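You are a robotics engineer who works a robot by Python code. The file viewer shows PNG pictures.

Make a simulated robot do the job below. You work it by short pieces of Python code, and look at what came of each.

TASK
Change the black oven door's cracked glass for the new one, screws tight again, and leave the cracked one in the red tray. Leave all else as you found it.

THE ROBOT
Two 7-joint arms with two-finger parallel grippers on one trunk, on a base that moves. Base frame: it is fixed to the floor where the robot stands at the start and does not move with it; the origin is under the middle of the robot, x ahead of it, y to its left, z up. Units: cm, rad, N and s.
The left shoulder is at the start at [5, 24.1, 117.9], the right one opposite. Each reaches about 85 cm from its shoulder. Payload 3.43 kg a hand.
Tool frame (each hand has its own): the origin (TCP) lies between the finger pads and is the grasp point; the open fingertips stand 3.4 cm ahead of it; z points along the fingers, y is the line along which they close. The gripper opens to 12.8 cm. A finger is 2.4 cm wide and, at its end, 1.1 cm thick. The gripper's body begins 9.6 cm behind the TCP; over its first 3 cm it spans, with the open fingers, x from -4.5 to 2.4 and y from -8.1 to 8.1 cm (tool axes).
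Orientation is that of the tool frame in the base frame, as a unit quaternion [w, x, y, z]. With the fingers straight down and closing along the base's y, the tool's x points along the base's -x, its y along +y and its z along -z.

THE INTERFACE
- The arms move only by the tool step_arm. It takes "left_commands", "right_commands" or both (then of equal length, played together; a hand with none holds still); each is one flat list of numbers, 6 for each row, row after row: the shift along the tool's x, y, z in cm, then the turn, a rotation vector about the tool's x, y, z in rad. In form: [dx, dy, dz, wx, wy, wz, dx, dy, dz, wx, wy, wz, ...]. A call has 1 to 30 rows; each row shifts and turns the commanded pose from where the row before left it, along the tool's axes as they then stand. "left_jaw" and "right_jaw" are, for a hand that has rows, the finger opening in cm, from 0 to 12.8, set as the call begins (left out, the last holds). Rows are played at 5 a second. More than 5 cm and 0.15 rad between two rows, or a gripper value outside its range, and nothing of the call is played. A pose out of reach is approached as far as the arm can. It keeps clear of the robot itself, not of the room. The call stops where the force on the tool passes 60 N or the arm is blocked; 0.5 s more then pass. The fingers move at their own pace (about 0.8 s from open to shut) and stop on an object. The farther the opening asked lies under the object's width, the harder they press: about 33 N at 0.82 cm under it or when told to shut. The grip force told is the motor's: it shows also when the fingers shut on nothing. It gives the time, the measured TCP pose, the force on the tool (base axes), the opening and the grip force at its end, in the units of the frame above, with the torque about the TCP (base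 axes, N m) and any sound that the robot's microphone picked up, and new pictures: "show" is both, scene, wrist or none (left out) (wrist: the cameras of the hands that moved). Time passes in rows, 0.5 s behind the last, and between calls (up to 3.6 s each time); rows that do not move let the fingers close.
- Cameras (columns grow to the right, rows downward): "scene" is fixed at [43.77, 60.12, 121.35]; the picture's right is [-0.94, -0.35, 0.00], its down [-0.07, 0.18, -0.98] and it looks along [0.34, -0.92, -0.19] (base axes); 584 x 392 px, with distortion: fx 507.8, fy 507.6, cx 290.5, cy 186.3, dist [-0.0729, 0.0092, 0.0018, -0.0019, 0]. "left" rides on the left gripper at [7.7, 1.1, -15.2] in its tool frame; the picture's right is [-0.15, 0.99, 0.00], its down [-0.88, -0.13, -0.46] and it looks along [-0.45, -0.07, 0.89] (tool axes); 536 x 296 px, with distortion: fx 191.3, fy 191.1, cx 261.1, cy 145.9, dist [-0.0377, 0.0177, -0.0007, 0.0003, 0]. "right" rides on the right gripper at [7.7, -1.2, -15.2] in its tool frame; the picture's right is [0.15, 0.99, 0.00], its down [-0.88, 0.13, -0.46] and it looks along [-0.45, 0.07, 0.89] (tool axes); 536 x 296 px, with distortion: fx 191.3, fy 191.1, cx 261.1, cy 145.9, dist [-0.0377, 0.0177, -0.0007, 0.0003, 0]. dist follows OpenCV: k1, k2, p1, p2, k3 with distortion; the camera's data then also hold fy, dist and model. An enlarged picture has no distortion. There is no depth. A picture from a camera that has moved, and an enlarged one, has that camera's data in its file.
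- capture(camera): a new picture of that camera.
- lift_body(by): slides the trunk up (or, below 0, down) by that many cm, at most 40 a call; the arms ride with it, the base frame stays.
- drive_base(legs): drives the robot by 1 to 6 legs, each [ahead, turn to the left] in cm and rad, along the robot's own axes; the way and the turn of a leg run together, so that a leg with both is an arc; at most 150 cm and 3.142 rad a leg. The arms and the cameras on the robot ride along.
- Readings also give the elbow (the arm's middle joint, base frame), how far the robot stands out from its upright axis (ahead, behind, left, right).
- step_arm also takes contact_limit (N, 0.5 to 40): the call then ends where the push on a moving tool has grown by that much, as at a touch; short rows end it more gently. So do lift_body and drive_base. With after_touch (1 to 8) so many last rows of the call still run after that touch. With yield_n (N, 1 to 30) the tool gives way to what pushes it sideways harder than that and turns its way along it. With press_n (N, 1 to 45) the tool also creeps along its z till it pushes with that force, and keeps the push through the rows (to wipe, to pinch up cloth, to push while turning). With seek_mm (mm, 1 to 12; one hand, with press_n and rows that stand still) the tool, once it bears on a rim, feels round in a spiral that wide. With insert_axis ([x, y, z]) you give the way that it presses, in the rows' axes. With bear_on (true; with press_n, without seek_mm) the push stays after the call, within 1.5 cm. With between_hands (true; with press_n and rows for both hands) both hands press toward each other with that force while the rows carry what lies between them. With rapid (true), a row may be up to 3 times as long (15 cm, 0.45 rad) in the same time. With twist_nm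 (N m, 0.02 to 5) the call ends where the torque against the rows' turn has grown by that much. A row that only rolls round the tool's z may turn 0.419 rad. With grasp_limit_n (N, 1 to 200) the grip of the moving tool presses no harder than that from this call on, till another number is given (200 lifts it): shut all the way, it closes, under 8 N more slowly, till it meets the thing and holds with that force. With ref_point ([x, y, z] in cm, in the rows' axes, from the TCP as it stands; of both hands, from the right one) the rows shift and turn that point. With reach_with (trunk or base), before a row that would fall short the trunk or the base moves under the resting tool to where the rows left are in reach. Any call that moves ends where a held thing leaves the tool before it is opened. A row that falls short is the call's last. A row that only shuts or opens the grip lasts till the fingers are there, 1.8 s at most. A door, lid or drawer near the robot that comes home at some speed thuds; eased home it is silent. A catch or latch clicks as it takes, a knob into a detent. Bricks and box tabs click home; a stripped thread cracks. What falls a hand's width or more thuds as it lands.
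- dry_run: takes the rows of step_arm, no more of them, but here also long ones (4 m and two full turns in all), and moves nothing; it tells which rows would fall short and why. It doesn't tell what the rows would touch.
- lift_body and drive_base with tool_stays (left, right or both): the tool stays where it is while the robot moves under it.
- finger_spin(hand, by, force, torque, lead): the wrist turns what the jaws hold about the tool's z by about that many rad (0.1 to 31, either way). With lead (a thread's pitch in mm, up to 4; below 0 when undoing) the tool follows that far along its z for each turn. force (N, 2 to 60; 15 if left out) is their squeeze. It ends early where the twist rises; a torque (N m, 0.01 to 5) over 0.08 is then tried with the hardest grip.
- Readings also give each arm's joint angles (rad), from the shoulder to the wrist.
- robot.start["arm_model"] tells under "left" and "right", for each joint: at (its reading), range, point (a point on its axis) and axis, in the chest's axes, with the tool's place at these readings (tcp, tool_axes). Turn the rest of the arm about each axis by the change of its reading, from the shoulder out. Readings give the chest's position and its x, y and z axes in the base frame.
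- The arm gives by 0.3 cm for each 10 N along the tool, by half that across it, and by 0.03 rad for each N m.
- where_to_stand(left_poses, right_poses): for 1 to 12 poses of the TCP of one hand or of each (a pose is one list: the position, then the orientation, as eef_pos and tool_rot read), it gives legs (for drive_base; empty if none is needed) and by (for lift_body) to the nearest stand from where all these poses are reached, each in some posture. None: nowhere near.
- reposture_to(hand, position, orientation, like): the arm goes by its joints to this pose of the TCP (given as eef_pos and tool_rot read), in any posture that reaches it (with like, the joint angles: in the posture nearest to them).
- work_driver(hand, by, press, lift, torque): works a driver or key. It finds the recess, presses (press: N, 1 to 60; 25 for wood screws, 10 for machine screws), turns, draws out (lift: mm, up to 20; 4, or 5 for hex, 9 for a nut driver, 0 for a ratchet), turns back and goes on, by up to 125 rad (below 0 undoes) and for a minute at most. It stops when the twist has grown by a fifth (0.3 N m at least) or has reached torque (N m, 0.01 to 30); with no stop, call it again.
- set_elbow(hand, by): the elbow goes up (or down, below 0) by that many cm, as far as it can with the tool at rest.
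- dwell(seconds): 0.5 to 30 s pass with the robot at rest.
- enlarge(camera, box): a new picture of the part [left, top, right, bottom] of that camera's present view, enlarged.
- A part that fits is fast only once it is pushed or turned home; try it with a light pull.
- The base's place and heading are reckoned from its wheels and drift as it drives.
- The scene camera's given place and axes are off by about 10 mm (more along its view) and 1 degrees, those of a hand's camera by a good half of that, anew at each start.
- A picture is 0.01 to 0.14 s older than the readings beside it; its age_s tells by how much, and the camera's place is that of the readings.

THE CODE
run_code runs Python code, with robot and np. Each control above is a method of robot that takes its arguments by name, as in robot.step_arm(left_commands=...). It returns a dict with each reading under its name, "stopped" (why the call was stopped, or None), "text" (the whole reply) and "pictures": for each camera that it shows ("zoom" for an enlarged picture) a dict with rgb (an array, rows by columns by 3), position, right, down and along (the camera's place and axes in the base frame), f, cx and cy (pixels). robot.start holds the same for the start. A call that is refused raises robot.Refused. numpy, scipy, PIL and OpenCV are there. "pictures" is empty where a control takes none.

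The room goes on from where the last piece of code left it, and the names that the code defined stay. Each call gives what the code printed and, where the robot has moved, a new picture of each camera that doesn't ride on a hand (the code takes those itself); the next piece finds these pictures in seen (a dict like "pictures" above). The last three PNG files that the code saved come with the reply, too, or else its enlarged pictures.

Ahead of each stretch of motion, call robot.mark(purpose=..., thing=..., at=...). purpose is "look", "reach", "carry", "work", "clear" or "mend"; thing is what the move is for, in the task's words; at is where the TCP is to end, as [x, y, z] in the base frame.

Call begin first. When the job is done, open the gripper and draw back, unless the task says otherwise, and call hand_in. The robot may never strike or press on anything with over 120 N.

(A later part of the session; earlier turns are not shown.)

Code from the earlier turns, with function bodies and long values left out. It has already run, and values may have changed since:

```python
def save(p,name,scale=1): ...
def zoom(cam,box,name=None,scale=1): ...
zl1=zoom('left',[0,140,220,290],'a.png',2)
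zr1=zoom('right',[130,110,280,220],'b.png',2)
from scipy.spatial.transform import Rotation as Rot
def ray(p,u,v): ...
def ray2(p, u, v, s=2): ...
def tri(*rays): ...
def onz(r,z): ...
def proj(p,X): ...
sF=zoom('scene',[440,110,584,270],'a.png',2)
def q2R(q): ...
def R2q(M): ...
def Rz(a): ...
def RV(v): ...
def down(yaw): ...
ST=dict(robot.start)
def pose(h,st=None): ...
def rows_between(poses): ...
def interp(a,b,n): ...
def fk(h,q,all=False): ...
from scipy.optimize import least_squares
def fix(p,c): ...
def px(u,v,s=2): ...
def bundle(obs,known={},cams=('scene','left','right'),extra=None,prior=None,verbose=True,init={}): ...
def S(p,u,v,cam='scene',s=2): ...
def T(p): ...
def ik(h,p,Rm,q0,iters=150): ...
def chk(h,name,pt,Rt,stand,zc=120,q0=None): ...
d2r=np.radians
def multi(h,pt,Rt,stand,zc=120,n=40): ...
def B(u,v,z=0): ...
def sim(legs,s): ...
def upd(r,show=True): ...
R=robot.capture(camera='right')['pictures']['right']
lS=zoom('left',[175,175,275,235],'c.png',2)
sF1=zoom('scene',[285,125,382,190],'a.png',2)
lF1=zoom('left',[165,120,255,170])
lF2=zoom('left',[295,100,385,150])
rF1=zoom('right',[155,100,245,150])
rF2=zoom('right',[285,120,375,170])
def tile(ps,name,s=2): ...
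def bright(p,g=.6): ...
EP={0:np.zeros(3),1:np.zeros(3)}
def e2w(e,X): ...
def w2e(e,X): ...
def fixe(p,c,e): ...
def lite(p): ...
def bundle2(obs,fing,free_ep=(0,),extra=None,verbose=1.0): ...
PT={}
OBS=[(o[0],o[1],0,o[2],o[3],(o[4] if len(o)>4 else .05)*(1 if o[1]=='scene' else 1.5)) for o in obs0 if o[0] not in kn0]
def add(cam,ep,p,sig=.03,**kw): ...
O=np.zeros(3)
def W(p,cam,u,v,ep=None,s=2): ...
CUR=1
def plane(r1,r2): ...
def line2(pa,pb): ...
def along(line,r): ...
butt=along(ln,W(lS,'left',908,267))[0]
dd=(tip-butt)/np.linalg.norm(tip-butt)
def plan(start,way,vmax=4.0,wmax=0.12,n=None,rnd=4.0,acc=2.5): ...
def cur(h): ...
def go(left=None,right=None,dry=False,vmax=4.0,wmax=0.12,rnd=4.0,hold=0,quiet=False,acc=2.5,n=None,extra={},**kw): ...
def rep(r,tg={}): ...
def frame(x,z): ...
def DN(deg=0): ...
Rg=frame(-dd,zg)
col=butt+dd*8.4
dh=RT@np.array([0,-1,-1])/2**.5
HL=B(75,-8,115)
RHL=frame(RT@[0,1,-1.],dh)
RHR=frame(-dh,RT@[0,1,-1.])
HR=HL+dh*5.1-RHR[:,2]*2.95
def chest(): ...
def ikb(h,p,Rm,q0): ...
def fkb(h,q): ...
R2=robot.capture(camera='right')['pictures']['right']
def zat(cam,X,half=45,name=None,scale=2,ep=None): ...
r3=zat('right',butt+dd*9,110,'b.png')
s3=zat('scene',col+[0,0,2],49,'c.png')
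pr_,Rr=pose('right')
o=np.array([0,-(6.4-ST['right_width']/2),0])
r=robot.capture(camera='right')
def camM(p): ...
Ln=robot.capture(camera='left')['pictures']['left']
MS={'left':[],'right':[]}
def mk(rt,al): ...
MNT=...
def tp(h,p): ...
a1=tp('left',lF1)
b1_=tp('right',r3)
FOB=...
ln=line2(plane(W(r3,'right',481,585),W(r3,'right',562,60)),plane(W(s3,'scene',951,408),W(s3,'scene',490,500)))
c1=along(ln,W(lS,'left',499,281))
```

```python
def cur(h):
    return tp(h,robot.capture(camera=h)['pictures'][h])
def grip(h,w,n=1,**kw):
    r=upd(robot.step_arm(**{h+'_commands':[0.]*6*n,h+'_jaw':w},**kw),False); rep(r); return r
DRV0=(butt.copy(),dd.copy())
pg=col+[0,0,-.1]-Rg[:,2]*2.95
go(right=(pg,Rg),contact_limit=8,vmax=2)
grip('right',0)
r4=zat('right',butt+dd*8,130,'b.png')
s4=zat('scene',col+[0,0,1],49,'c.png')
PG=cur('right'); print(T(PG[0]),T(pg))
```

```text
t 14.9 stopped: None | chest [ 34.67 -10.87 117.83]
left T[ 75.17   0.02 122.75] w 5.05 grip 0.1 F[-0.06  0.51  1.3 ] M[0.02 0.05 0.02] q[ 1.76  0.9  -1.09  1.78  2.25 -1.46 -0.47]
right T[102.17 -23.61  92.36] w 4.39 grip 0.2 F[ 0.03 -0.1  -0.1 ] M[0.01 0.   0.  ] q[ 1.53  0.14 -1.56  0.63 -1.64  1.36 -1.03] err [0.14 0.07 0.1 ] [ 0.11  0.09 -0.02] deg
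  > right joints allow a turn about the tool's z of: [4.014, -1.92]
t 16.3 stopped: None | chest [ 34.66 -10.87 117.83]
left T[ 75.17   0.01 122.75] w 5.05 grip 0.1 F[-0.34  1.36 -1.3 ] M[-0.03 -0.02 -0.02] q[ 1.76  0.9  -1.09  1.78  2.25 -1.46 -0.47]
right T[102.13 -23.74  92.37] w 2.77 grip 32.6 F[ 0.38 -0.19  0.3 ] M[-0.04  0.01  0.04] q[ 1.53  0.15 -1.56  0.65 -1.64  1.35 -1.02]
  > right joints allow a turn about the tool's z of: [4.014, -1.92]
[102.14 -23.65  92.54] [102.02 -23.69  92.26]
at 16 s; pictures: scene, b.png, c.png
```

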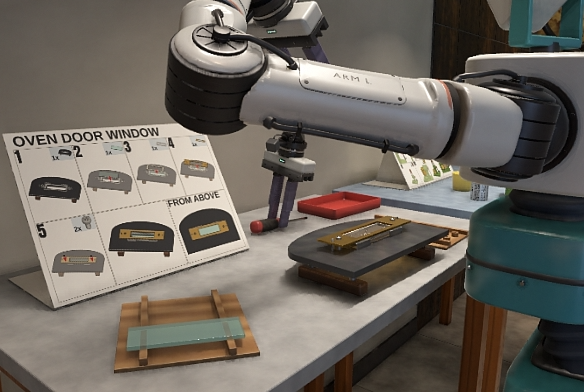

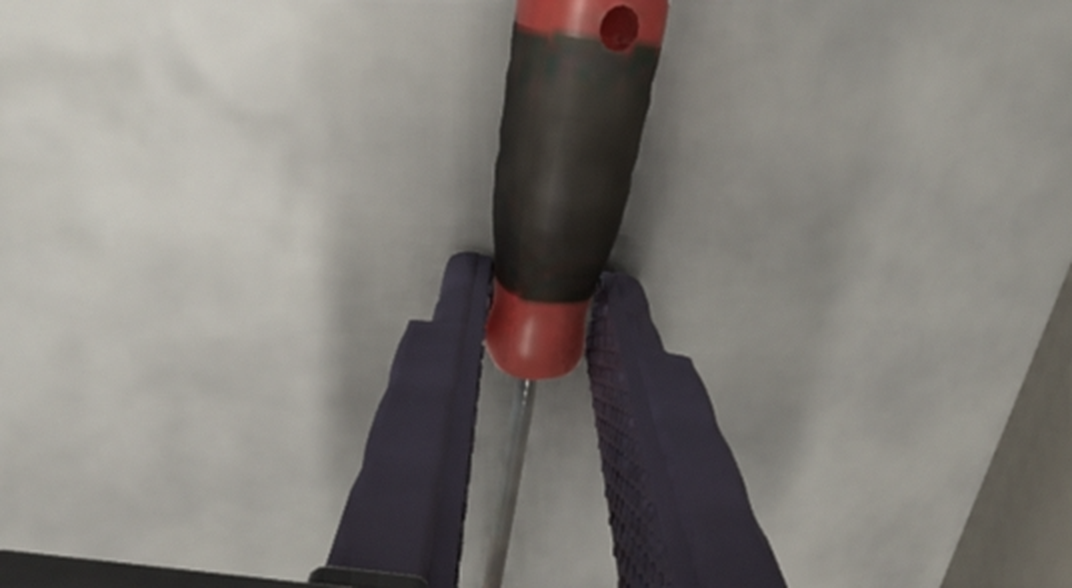

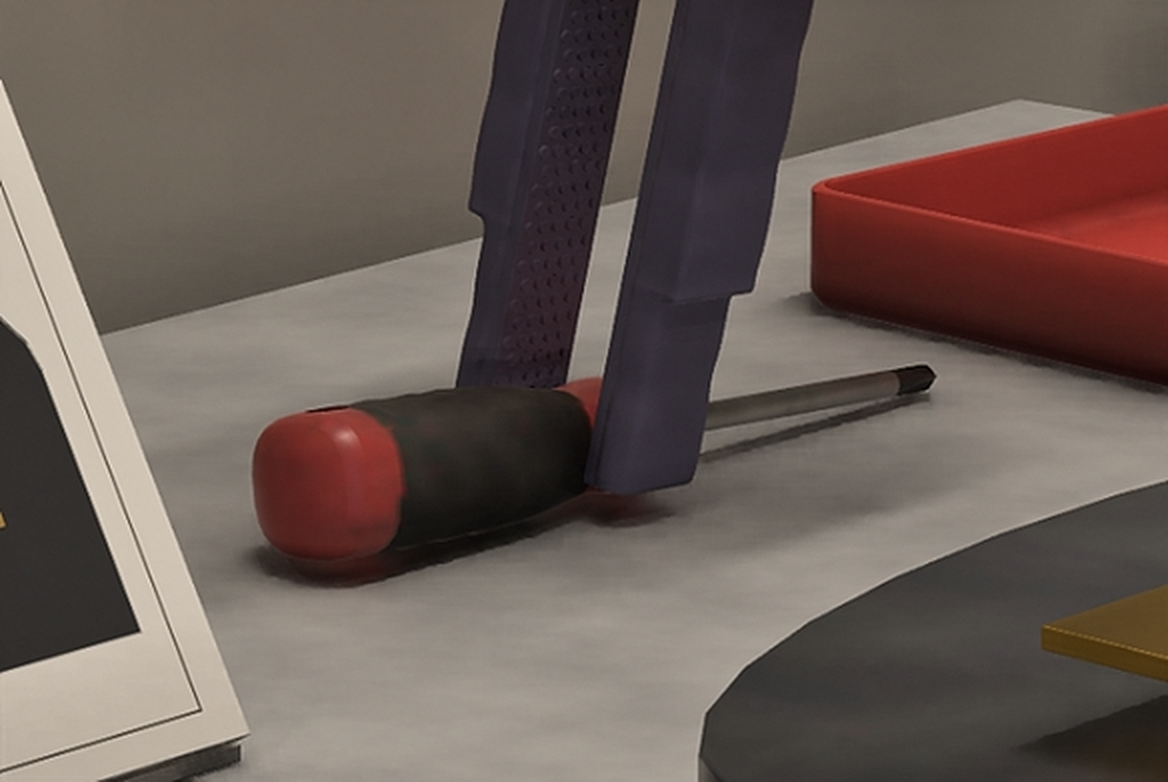

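```python
def PX(p,cam,X,ep=None):
    if ep is None: ep=0 if cam=='scene' else CUR
    return (proj(fixe(p,cam,EP[ep]),X)+.5)*2-.5
pp,RR=tp('right',r4)
for c in [(1.17,-1.44,3.39),(-1.17,-2.5,3.39),(1.17,-2.5,3.39)]: print(c,PX(s4,'scene',pp+RR@np.array(c)))
ln=line2(plane(W(r4,'right',493,585),W(r4,'right',587,40)),plane(W(s4,'scene',936,378),W(s4,'scene',480,466)))
X,d=ln; Xt=RR.T@(X-pp); dt=RR.T@d; dt*=np.sign(dt[0]); print(Xt-dt*Xt[0]/dt[0],dt)
```

```text
(1.17, -1.44, 3.39) [582.84 477.38]
(-1.17, -2.5, 3.39) [695.19 480.58]
(1.17, -2.5, 3.39) [620.04 495.61]
[0.   0.04 3.48] [1. 0. 0.]
at 16 s; pictures: none, as the robot has not moved
```

```python
robot.mark(purpose='mend',thing='screwdriver',at=[float(x) for x in pp+RR[:,2]*.45])
r=upd(robot.step_arm(right_commands=[0]*6+[0,0,0,0,0,0]+[0,0,.25,0,0,0]+[0,0,.2,0,0,0],right_jaw=3.5,contact_limit=8),False); rep(r)
grip('right',0)
r4=zat('right',butt+dd*8,130,'b.png')
s4=zat('scene',col+[0,0,1],49,'c.png')
PG=cur('right'); print(T(PG[0]))
```

```text
t 17.6 stopped: None | chest [ 34.67 -10.87 117.83]
left T[ 75.18   0.01 122.75] w 5.05 grip 0.1 F[-1.3  -0.21 -0.3 ] M[ 0.02 -0.   -0.01] q[ 1.76  0.9  -1.09  1.78  2.25 -1.46 -0.47]
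right T[102.13 -23.8   92.03] w 3.54 grip 0.1 F[ 0.18 -0.89 -0.1 ] M[0.   0.   0.01] q[ 1.52  0.15 -1.56  0.65 -1.64  1.35 -1.03]
  > right joints allow a turn about the tool's z of: [4.014, -1.92]
t 18.4 stopped: None | chest [ 34.66 -10.87 117.83]
left T[ 75.17   0.01 122.75] w 5.05 grip 0.1 F[-0.54  0.04 -0.3 ] M[ 0.01  0.   -0.01] q[ 1.76  0.9  -1.09  1.78  2.25 -1.46 -0.47]
right T[102.15 -23.81  92.04] w 2.73 grip 32.9 F[ 0.38 -0.51  0.6 ] M[-0.01 -0.04  0.03] q[ 1.52  0.15 -1.56  0.65 -1.64  1.35 -1.03]
  > right joints allow a turn about the tool's z of: [4.014, -1.92]
[102.26 -23.56  92.09]
at 18 s; pictures: scene, b.png, c.png
```

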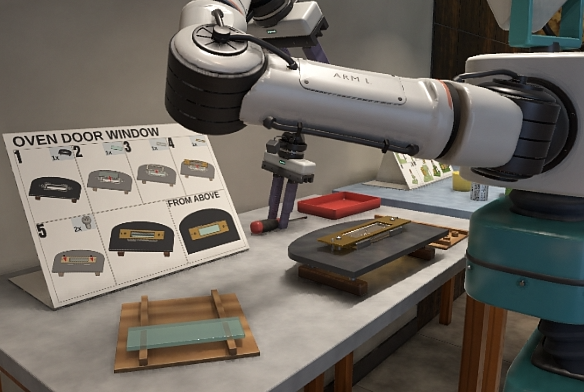

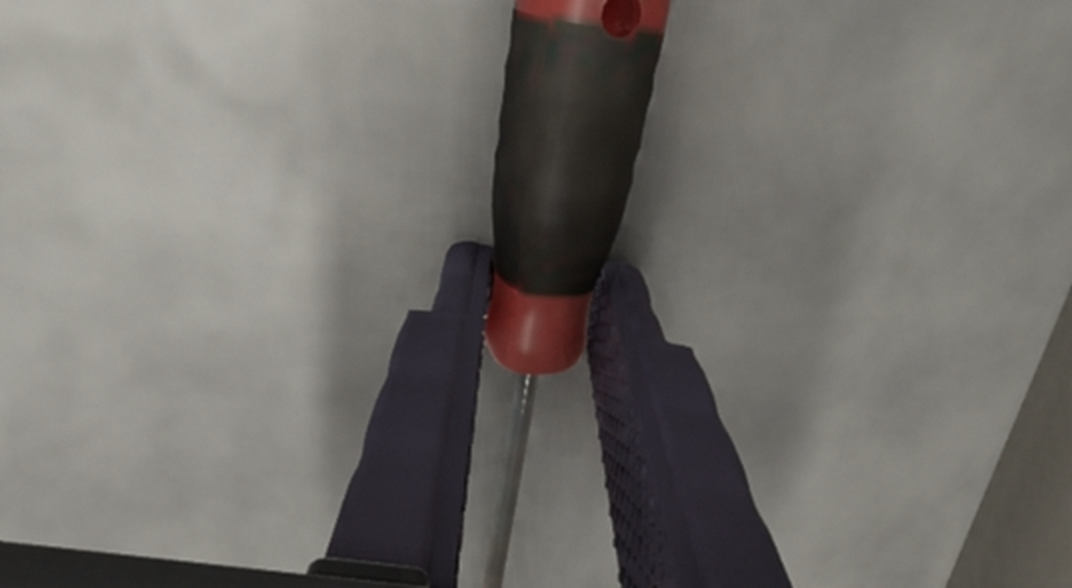

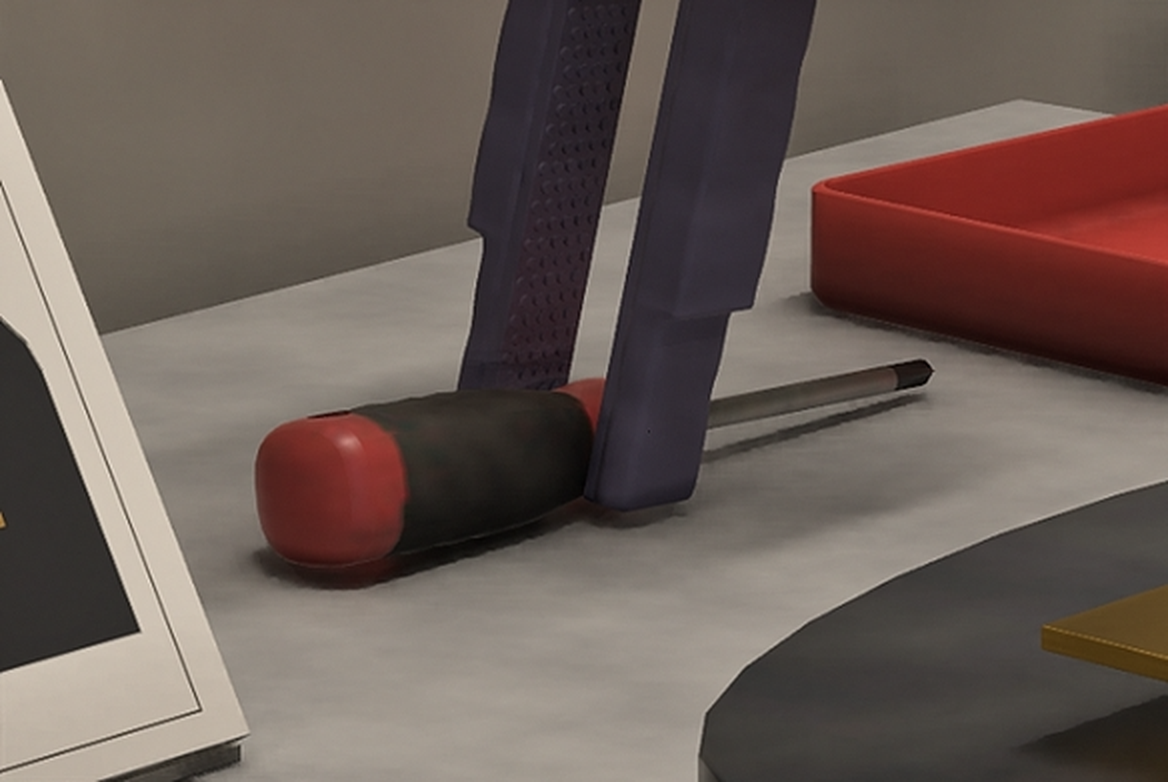

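```python
LOG=[]
def log(h):
    a=pose(h); c=tp(h,robot.capture(camera=h)['pictures'][h]); f=fkb(h,ST[h+'_joint angles'])
    LOG.append((h,a,c,f[:2])); print(h,'read',T(a[0]),'cam-read',T(c[0]-a[0]),np.degrees(T(Rot.from_matrix(c[1]@a[1].T).as_rotvec())),'fk-read',T(f[0]-a[0]),np.degrees(T(Rot.from_matrix(f[1]@a[1].T).as_rotvec())))
log('right'); log('left')
def cur(h):
    a=pose(h); c=tp(h,robot.capture(camera=h)['pictures'][h]); return (a[0]+c[0])/2,Rot.from_matrix([a[1],c[1]]).mean().as_matrix()
PG=cur('right')
robot.mark(purpose='carry',thing='screwdriver',at=[float(x) for x in HR])
Rm_=Rot.from_matrix([PG[1],RHR]).mean([3,1]).as_matrix()
way=[(PG[0]+B(-.8,0,5),PG[1]),(B(93,-21,106),Rm_),(HR,RHR)]
go(right=way,dry=True)
go(right=way)
log('right'); log('left')
r5=zoom('right',[100,0,420,200],'a.png',2)
l5=zoom('left',[181,60,361,170],'b.png',2)
s5=zat('scene',HL,90,'c.png')
```

```text
right read [102.15 -23.81  92.04] cam-read [0.11 0.25 0.05] [ 0.   -0.05  0.03] fk-read [-0.09  0.14 -0.  ] [ 0.08  0.01 -0.09]
left read [ 75.17   0.01 122.75] cam-read [0.05 0.01 0.05] [0.08 0.04 0.08] fk-read [-0.13 -0.15  0.09] [0.09 0.12 0.12]
12 rows: every row is in reach
t 21.2 stopped: None | chest [ 34.67 -10.91 118.12]
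left T[ 75.17   0.03 122.75] w 5.05 grip 0.1 F[-0.7  -0.44 -1.  ] M[-0.01  0.01  0.01] q[ 1.75  0.9  -1.09  1.79  2.24 -1.45 -0.47]
right T[ 75.11 -13.42 113.38] w 2.74 grip 33.0 F[0.54 0.28 0.2 ] M[-0.01  0.01  0.02] q[ 1.54  0.76 -1.14  1.95 -1.16  1.23 -0.35] err [ 0.11  0.28 -0.1 ] [-0.32  0.22 -0.3 ] deg
  > right joints allow a turn about the tool's z of: [4.363, -2.618]
right read [ 75.11 -13.42 113.38] cam-read [-0.    0.12  0.17] [ 0.04 -0.04 -0.15] fk-read [-0.11 -0.05 -0.04] [ 0.02  0.01 -0.13]
left read [ 75.17   0.03 122.75] cam-read [0.05 0.01 0.05] [0.07 0.06 0.09] fk-read [-0.1  -0.21 -0.02] [0.12 0.06 0.09]
at 21 s; pictures: scene, a.png, b.png, c.png
```

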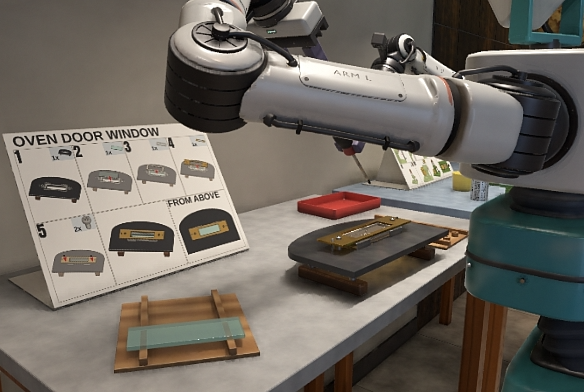

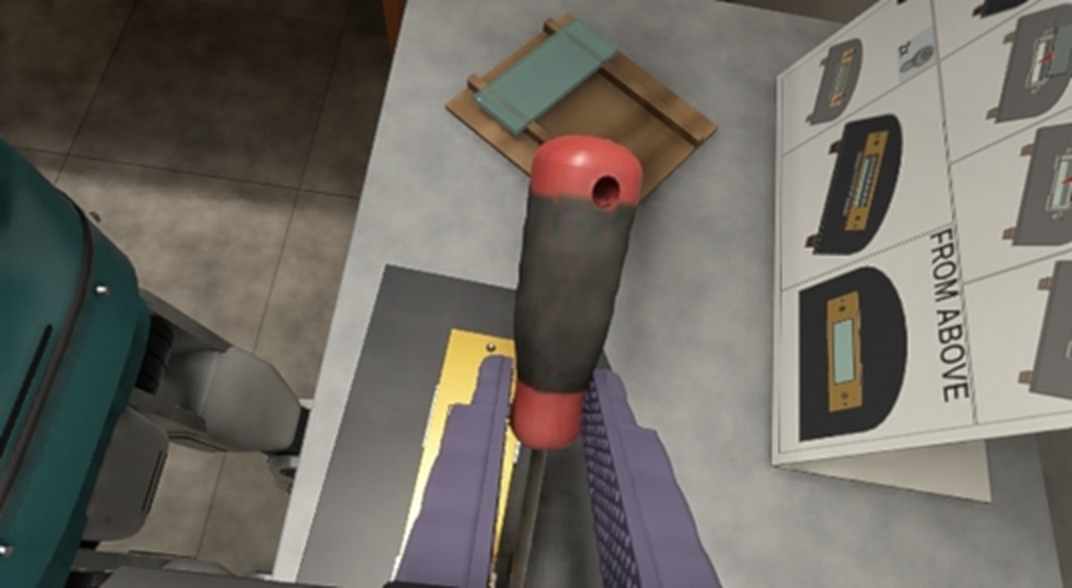

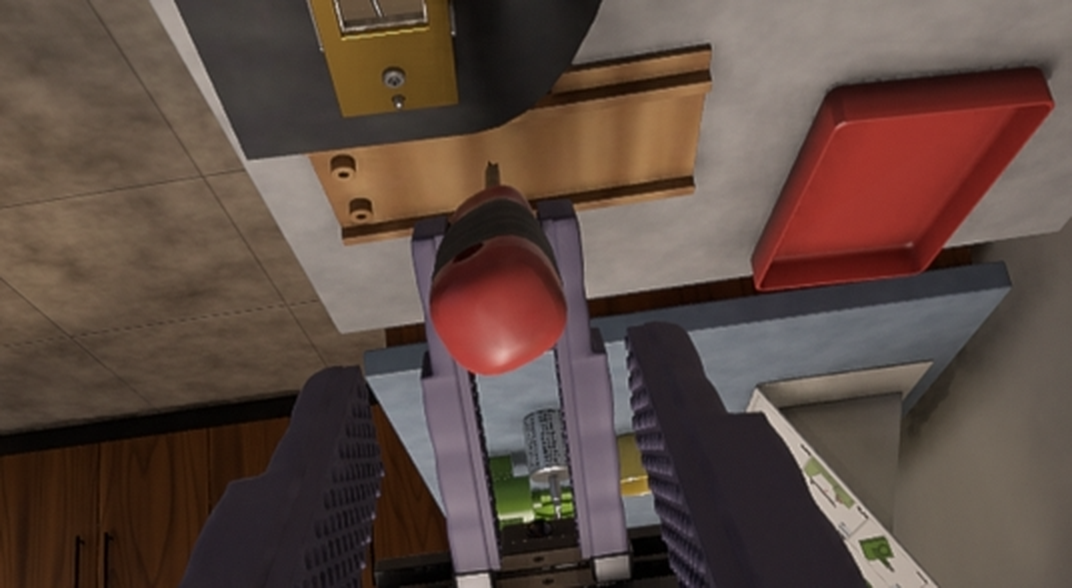

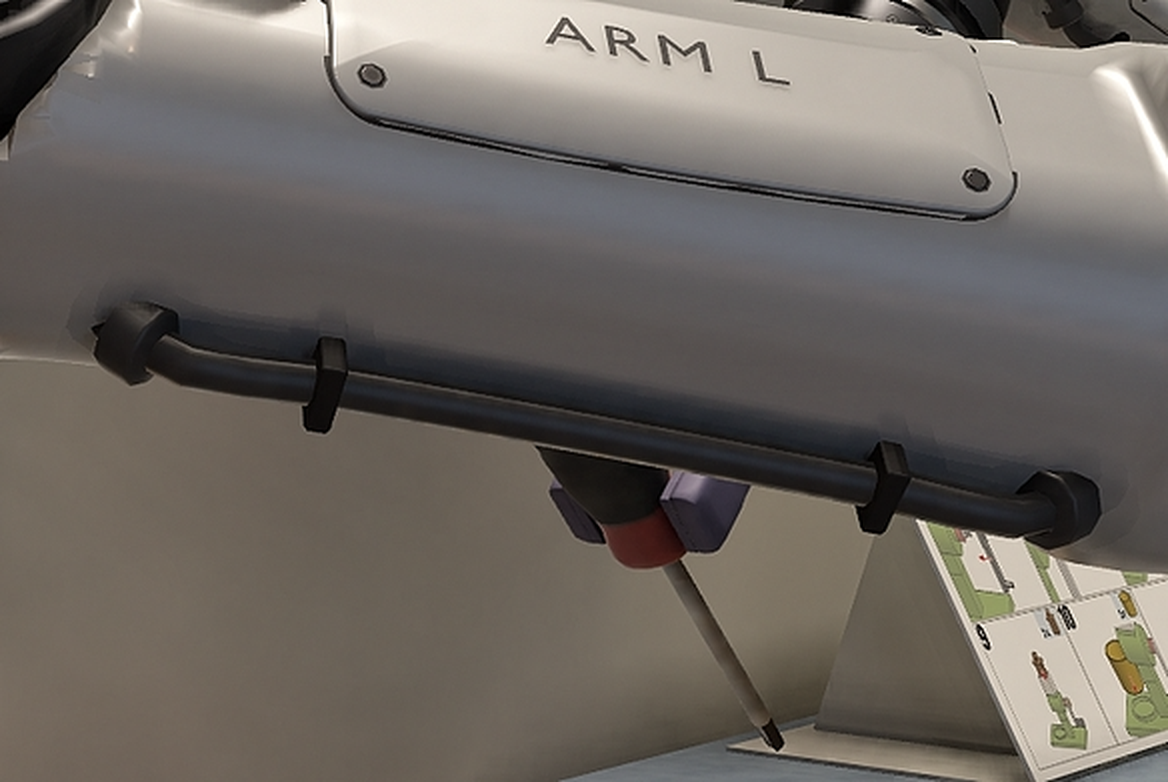

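```python
l6=zoom('left',[221,80,311,130],'a.png',2)
r6=zoom('right',[205,20,335,100],'b.png',2)
s6=zoom('scene',[315,130,412,195],'c.png',2)
```

```text
at 21 s; pictures: a.png, b.png, c.png
```

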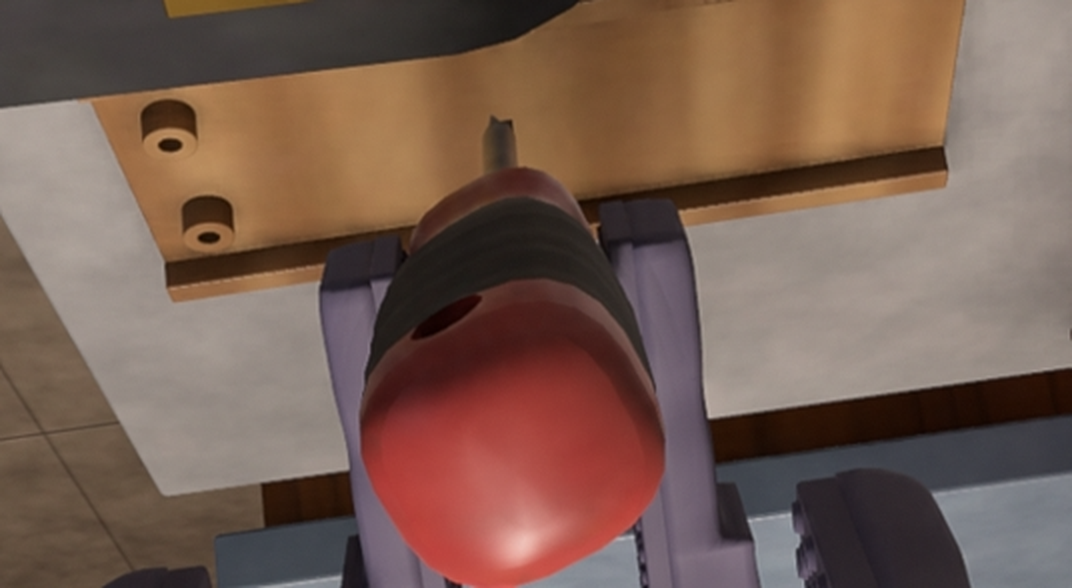

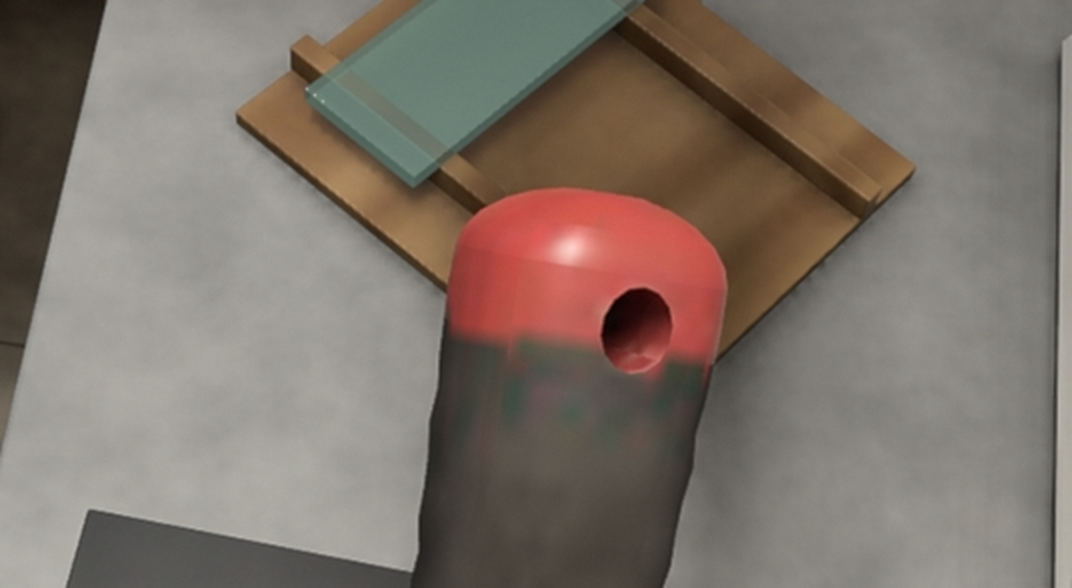

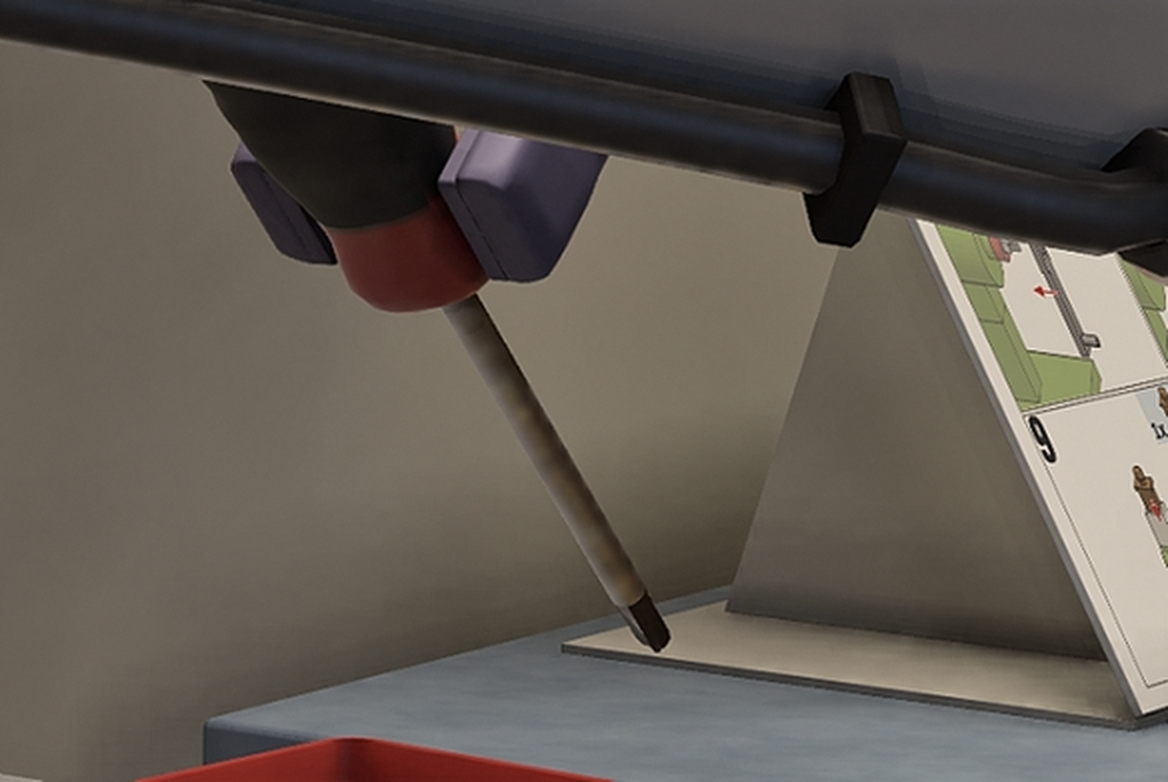

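```python
tipw,e=tri(W(s6,'scene',659,651),W(l6,'left',497,119)); print('tip',T(tipw),e)
ln=line2(plane(W(s6,'scene',659,651),W(s6,'scene',459,300)),plane(W(r6,'right',588,290),W(r5,'right',519,580)))
print('line by scene+right',T(ln[1]),T(along(ln,W(l6,'left',497,119))[0]))
def cyl(r,X,d,rad):
    o,e=r; a=e-d*(e@d); b=(o-X)-d*((o-X)@d); t=(-(a@b)-np.sqrt((a@b)**2-(a@a)*(b@b-rad*rad)))/(a@a); return o+e*t
# axis through the tip: fit direction to scene shaft, right silhouette middle, left silhouette middle
def resd(x):
    d=dh+RHL[:,0]*x[0]+RHL[:,1]*x[1]; d/=np.linalg.norm(d)
    out=[]
    for r_ in (W(s6,'scene',459,300),W(r6,'right',588,290),W(r6,'right',541,585),W(l6,'left',513,440)):
        n=np.cross(d,r_[1]); n/=np.linalg.norm(n); out.append((tipw-r_[0])@n)
    return out
s_=least_squares(resd,[0,0]); d=dh+RHL[:,0]*s_.x[0]+RHL[:,1]*s_.x[1]; d/=np.linalg.norm(d); print('dir',T(d),np.degrees(s_.x),s_.fun)
bw=along((tipw,d),W(r6,'right',597,193))[0]; print('len',(tipw-bw)@d)
h1=cyl(W(r6,'right',636,330),tipw,d,1.5); h2=cyl(W(l6,'left',447,317),tipw,d,1.5); print('holes',RHL.T@(h1-tipw),RHL.T@(h2-tipw))
hx=h2-h1; hx-=d*(hx@d); print(np.degrees(np.arctan2(hx@RHL[:,1],hx@RHL[:,0])))
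a=cur('right'); print('tip in right tool',a[1].T@(tipw-a[0]),a[1].T@d)
```

```text
tip [ 75.02 -19.83 103.02] [0.07 0.07]
line by scene+right [-0.   -0.71 -0.7 ] [ 75.1  -20.94 102.2 ]
dir [-0.01 -0.7  -0.71] [ 0.39 -0.59] [ 0.    0.03 -0.03  0.01]
len 20.472418030756494
holes [ -1.56   0.65 -19.19] [  1.28  -0.35 -17.91]
-19.259991137836206
tip in right tool [-11.95  -0.02   2.86] [-1.   -0.    0.01]
at 21 s; pictures: none, as the robot has not moved
```

```python
RL=frame(RHL[:,0],d)@Rz(d2r(-22)); PL=tipw-d*17.2
robot.mark(purpose='reach',thing='screwdriver',at=[float(x) for x in PL])
go(left=[(PL-d*7.5,RL),(PL,RL)],vmax=2.5,rnd=2)
log('left')
l7=zoom('left',[171,60,351,200],'a.png',2)
r7=zoom('right',[160,0,380,140],'b.png',2)
s7=zoom('scene',[315,130,412,195],'c.png',2)
```

```text
t 23.2 stopped: None | chest [ 34.85 -10.89 118.09]
left T[ 75.09  -8.18 115.31] w 5.05 grip 0.1 F[ 0.06  0.13 -0.7 ] M[-0.02  0.    0.  ] q[ 1.69  0.79 -1.25  1.92  2.09 -1.2  -0.01] err [-0.1  -0.42  0.04] [0.11 0.06 0.25] deg
right T[ 75.14 -13.45 113.35] w 2.74 grip 33.5 F[ 0.51  0.06 -1.3 ] M[-0.03  0.02  0.01] q[ 1.55  0.76 -1.14  1.94 -1.16  1.23 -0.35]
  > left joints allow a turn about the tool's z of: [3.142, -3.491]
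left read [ 75.09  -8.18 115.31] cam-read [-0.23  0.12 -0.03] [-0.17  0.13 -0.1 ] fk-read [ 0.02  0.07 -0.04] [ 0.    0.07 -0.03]
at 23 s; pictures: scene, a.png, b.png, c.png
```

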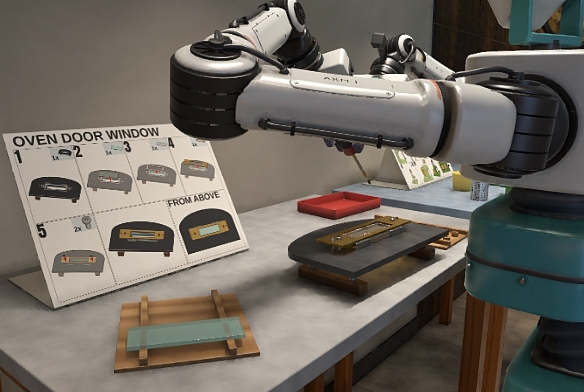

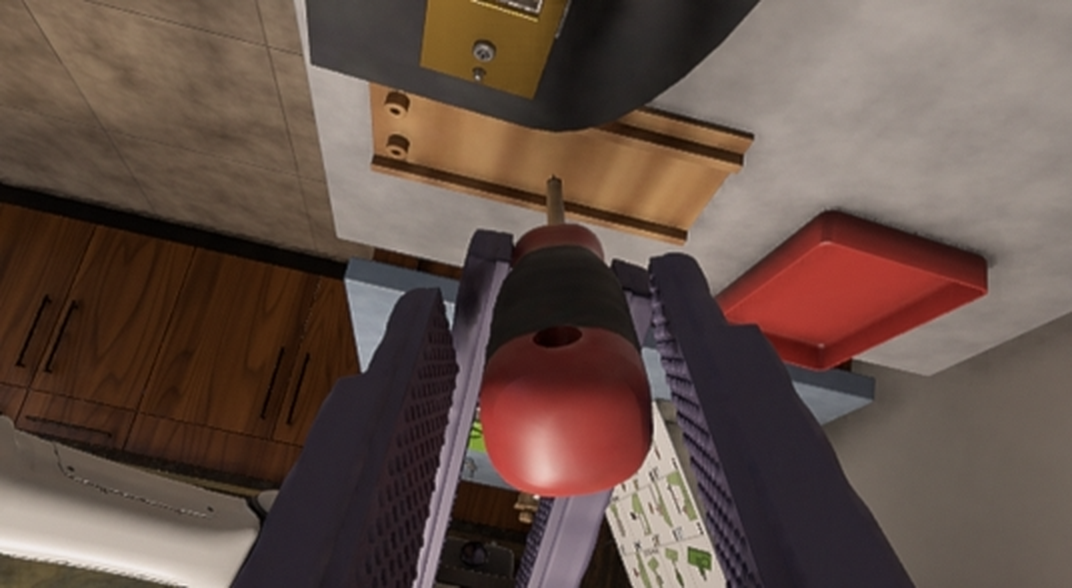

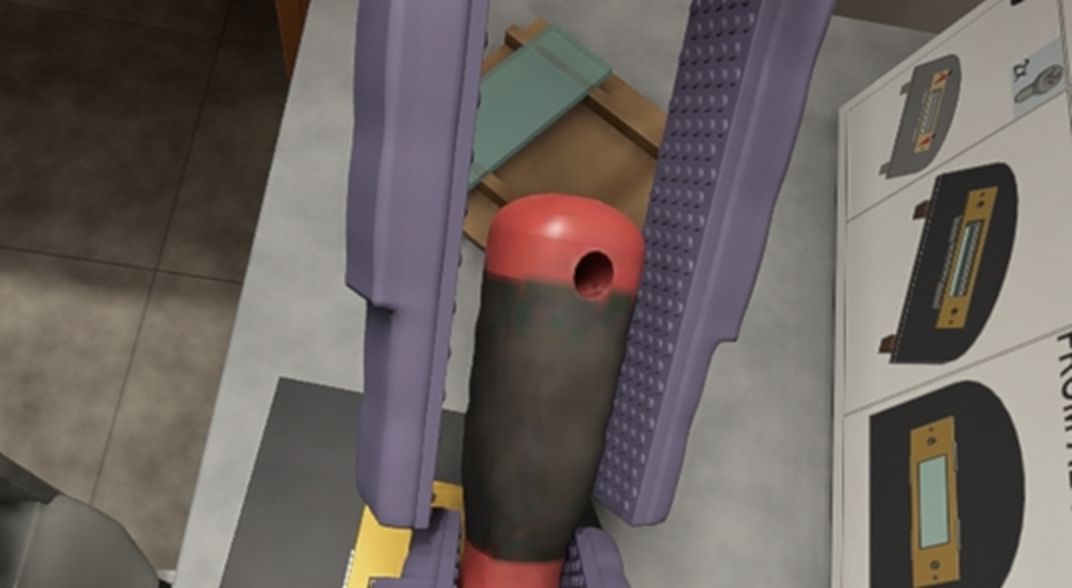

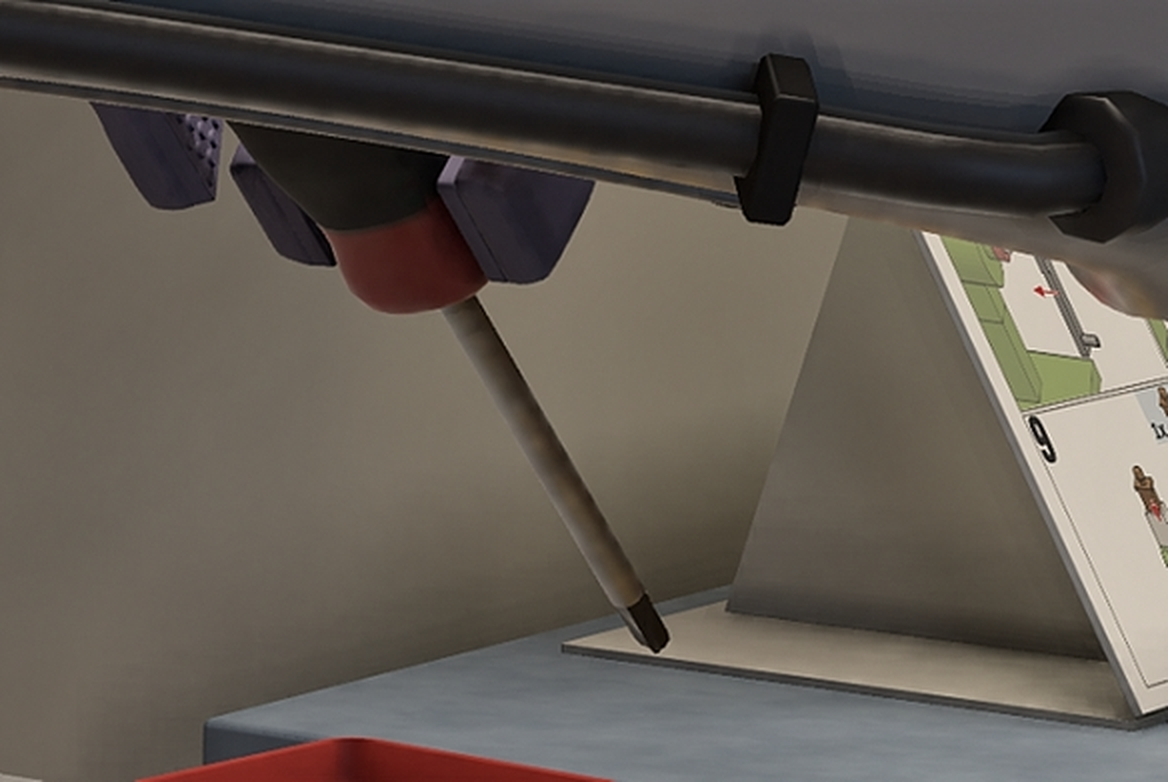

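```python
def TR(p,h,u,v):
    """ray of a hand picture in that hand's tool frame (free of pose noise)"""
    pp,RR=tp(h,p); o_,d_=ray(fix(p,h),*px(u,v)); return RR.T@(o_-pp),RR.T@d_
l8=zoom('left',[223,85,313,135],'a.png',2)
print('tip',onz(TR(l7,'left',554,177),17.0))
print('hole',[onz(TR(l7,'left',557,337),z) for z in(-1.9,-2.1,-2.3)])
print('finger',onz(TR(l7,'left',440,288),3.39),onz(TR(l7,'left',650,258),3.39))
a=cur('left'); print('by world',a[1].T@(tipw-a[0]),a[1].T@d)
```

```text
tip [ 0.08  0.22 17.  ]
hole [array([ 1.84,  0.38, -1.9 ]), array([ 1.93,  0.39, -2.1 ]), array([ 2.03,  0.4 , -2.3 ])]
finger [ 1.11 -2.59  3.39] [1.13 2.61 3.39]
by world [ 0.17  0.28 16.97] [-0. -0.  1.]
at 23 s; pictures: a.png
```

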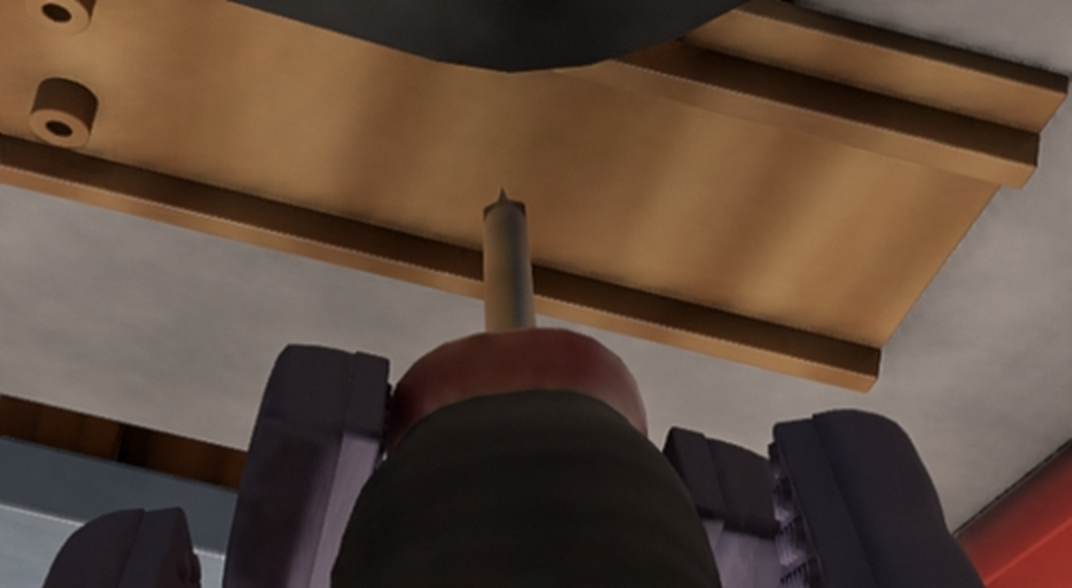

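```python
print('black top',[onz(TR(l8,'left',545,390),z) for z in(1.5,2,2.5,3)])
print('collar top',[onz(TR(l8,'left',535,328),z) for z in(5.7,6.1,6.4)])
o_,d_=TR(l7,'left',560,495); n=np.array([-d_[2],0,d_[0]]); n/=np.linalg.norm(n)
for rc in (.6,.9,1.2):
    # corner centre at (x0-1.5+rc, -3.5+rc) lies rc inside the ray
    x0=least_squares(lambda x:(np.array([x[0]-1.5+rc,0,-3.5+rc])-o_)@n+rc,[0]).x; print(rc,x0)
print('sides',onz(TR(l7,'left',481,400),-2.5),onz(TR(l7,'left',652,415),-2.5))
print('shaft',onz(TR(l8,'left',504,215),15.8),onz(TR(l8,'left',510,325),10.5))
```

```text
black top [array([2.38, 0.74, 1.5 ]), array([2.21, 0.73, 2.  ]), array([2.04, 0.72, 2.5 ]), array([1.87, 0.71, 3.  ])]
collar top [array([1.58, 0.64, 5.7 ]), array([1.46, 0.63, 6.1 ]), array([1.36, 0.63, 6.4 ])]
0.6 [0.74]
0.9 [0.59]
1.2 [0.44]
sides [ 1.08 -1.12 -2.5 ] [ 0.32  1.89 -2.5 ]
shaft [ 0.13  0.22 15.8 ] [ 0.18  0.25 10.5 ]
at 23 s; pictures: none, as the robot has not moved
```

```python
r=upd(robot.step_arm(left_commands=[.23,.32,-.1,.006,-.012,0]),False); rep(r)
grip('left',0)
l8b=zoom('left',[171,60,351,200],'a.png',2)
HOV=(cur('left'),cur('right'))
grip('right',5.0)
l9=zoom('left',[223,85,313,135],'b.png',2)
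s9=zoom('scene',[315,130,412,195],'c.png',2)
```

```text
t 23.9 stopped: None | chest [ 34.85 -10.89 118.09]
left T[ 75.2   -7.72 114.99] w 5.05 grip 0.2 F[-0.26 -0.82 -0.5 ] M[0.01 0.01 0.02] q[ 1.67  0.8  -1.25  1.92  2.1  -1.19 -0.03]
right T[ 75.14 -13.44 113.35] w 2.74 grip 33.1 F[-0.41 -0.34 -1.1 ] M[-0.03  0.01 -0.01] q[ 1.55  0.76 -1.14  1.94 -1.16  1.23 -0.35]
  > left joints allow a turn about the tool's z of: [3.142, -3.491]
t 24.9 stopped: None | chest [ 34.86 -10.89 118.09]
left T[ 75.16  -7.72 115.  ] w 3.13 grip 33.0 F[-0.   -0.32  0.4 ] M[0.01 0.01 0.02] q[ 1.67  0.8  -1.25  1.92  2.1  -1.19 -0.03]
right T[ 75.15 -13.43 113.34] w 2.74 grip 32.8 F[ 0.6  -0.23 -2.  ] M[ 0.02  0.02 -0.04] q[ 1.55  0.76 -1.14  1.94 -1.16  1.23 -0.35]
  > left joints allow a turn about the tool's z of: [3.142, -3.491]
t 25.7 stopped: None | chest [ 34.86 -10.89 118.09]
left T[ 75.17  -7.7  114.95] w 3.13 grip 32.8 F[-0.6   0.23  0.1 ] M[ 0.04 -0.05  0.  ] q[ 1.67  0.8  -1.25  1.92  2.1  -1.19 -0.03]
right T[ 75.16 -13.42 113.35] w 5.03 grip 0.0 F[ 0.88 -0.13 -0.4 ] M[ 0.03 -0.05  0.01] q[ 1.55  0.76 -1.14  1.94 -1.16  1.23 -0.35]
  > right joints allow a turn about the tool's z of: [4.363, -2.618]
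at 26 s; pictures: scene, a.png, b.png, c.png
```

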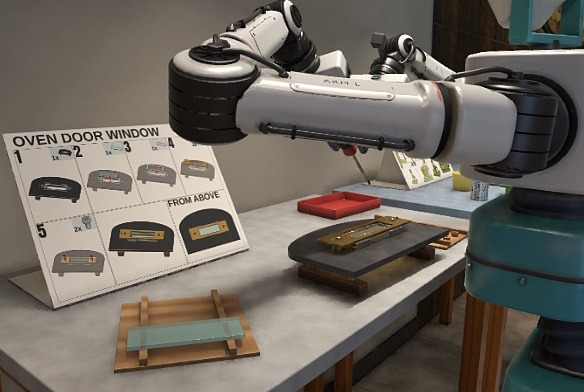

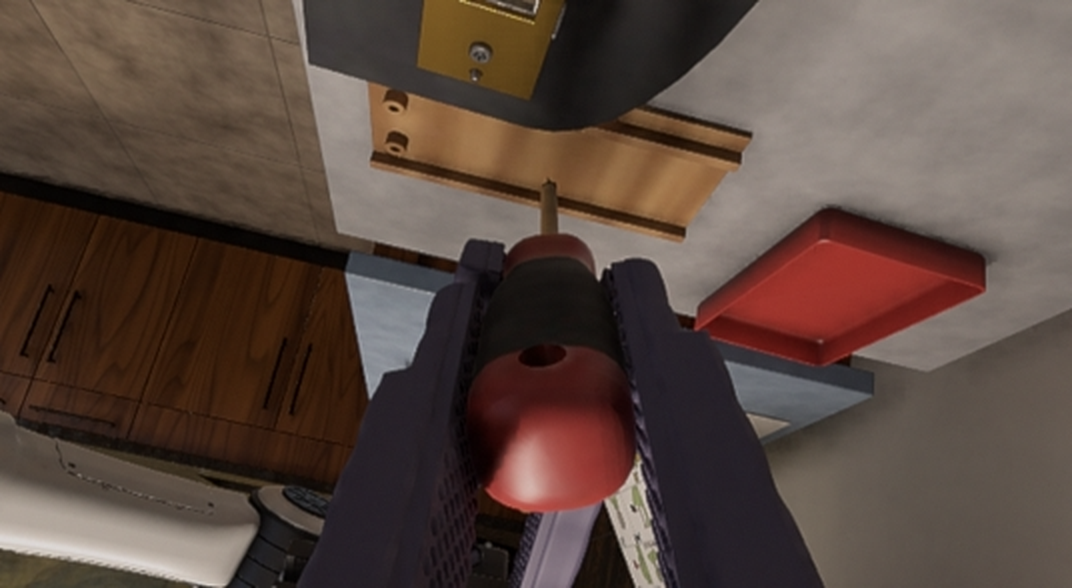

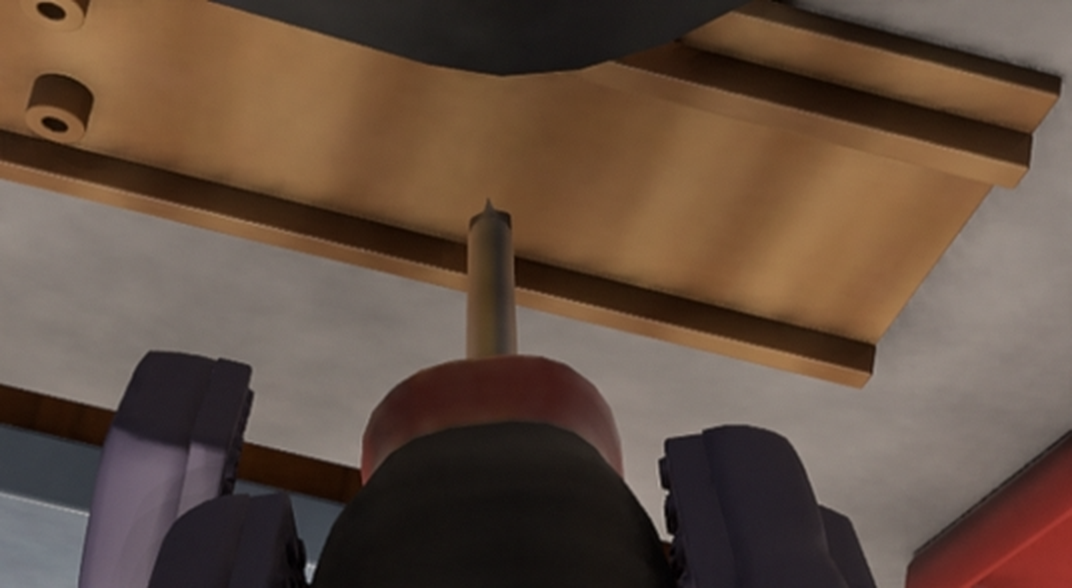

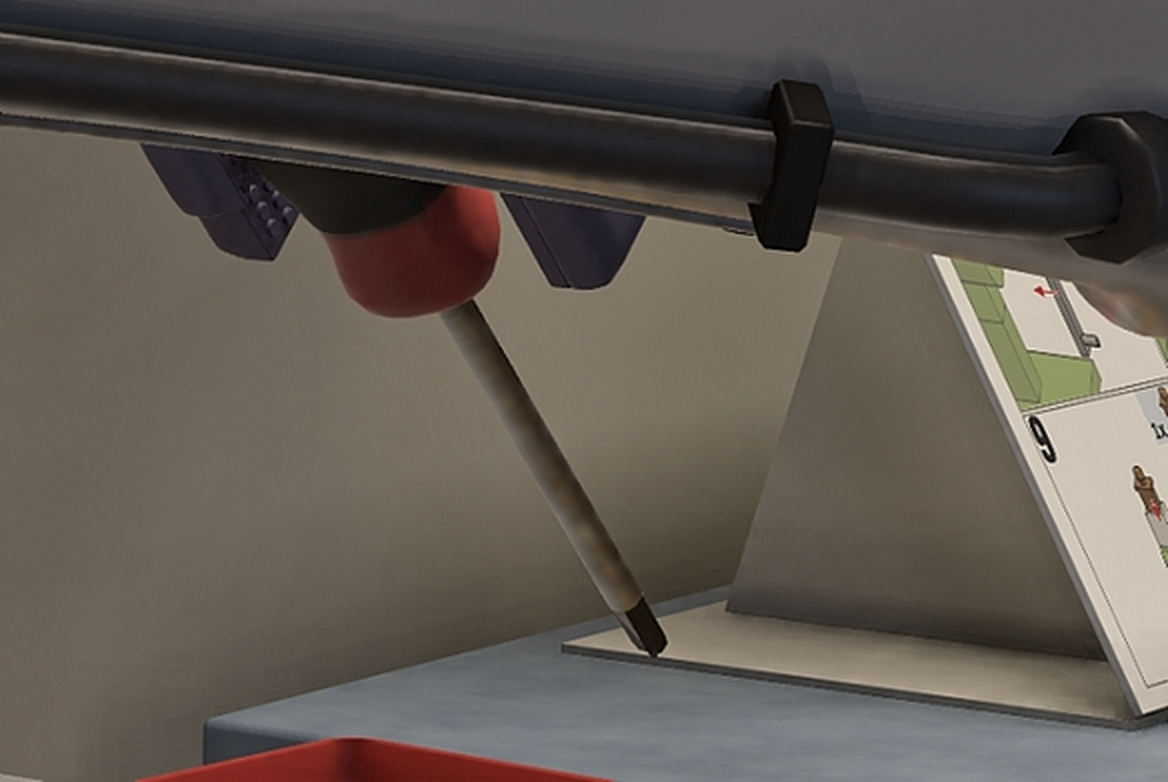

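```python
print('tip',onz(TR(l9,'left',489,213),17.1),'shaft',onz(TR(l9,'left',490,222),15.9),onz(TR(l9,'left',492,355),9.5))
tw,e=tri(W(s9,'scene',655,657),W(l9,'left',489,213)); a=cur('left'); print(a[1].T@(tw-a[0]),e)
TIP=np.array([-.1,0,17.15])
b=cur('right')
Rw=frame(a[1][:,0],[0,0,-1.]); Rw=DN(22)
print(np.degrees(Rot.from_matrix(a[1].T@Rw).as_rotvec()))
tgt=PT['screwR']+[0,0,1.5]-Rw@TIP
RWAIT=(B(72,-47,108),DN(-4))
wr=[(b[0]-b[1][:,2]*5,b[1]),(B(74,-32,116),Rot.from_matrix([b[1],RWAIT[1]]).mean([2,1]).as_matrix()),RWAIT]
go(right=wr,dry=True)
robot.mark(purpose='clear',thing='screwdriver',at=[float(x) for x in RWAIT[0]])
go(right=wr,right_jaw=5.0)
robot.mark(purpose='reach',thing='right screw',at=[float(x) for x in tgt])
go(left=[(tgt+[0,0,2.5],Rw),(tgt,Rw)],dry=True)
```

```text
tip [-0.14 -0.03 17.1 ] shaft [ 0.04  0.01 15.9 ] [0.17 0.04 9.5 ]
[-0.13  0.01 17.13] [0.01 0.01]
[-17.7   41.68   0.05]
11 rows: every row is in reach
t 28.4 stopped: None | chest [ 34.85 -10.89 118.07]
left T[ 75.16  -7.72 114.98] w 3.13 grip 33.2 F[0. 0. 0.] M[ 0.03 -0.02  0.  ] q[ 1.67  0.8  -1.25  1.92  2.1  -1.19 -0.03]
right T[ 71.9  -47.09 107.83] w 5.03 grip 0.0 F[-0.47  0.16 -0.1 ] M[-0.02 -0.01  0.01] q[ 1.59  1.28 -1.14  1.98 -1.37  1.97 -0.76] err [-0.1  -0.09 -0.17] [ 0.52 -0.26 -0.02] deg
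  > right joints allow a turn about the tool's z of: [3.665, -2.094]
9 rows: every row is in reach
at 28 s; pictures: scene
```

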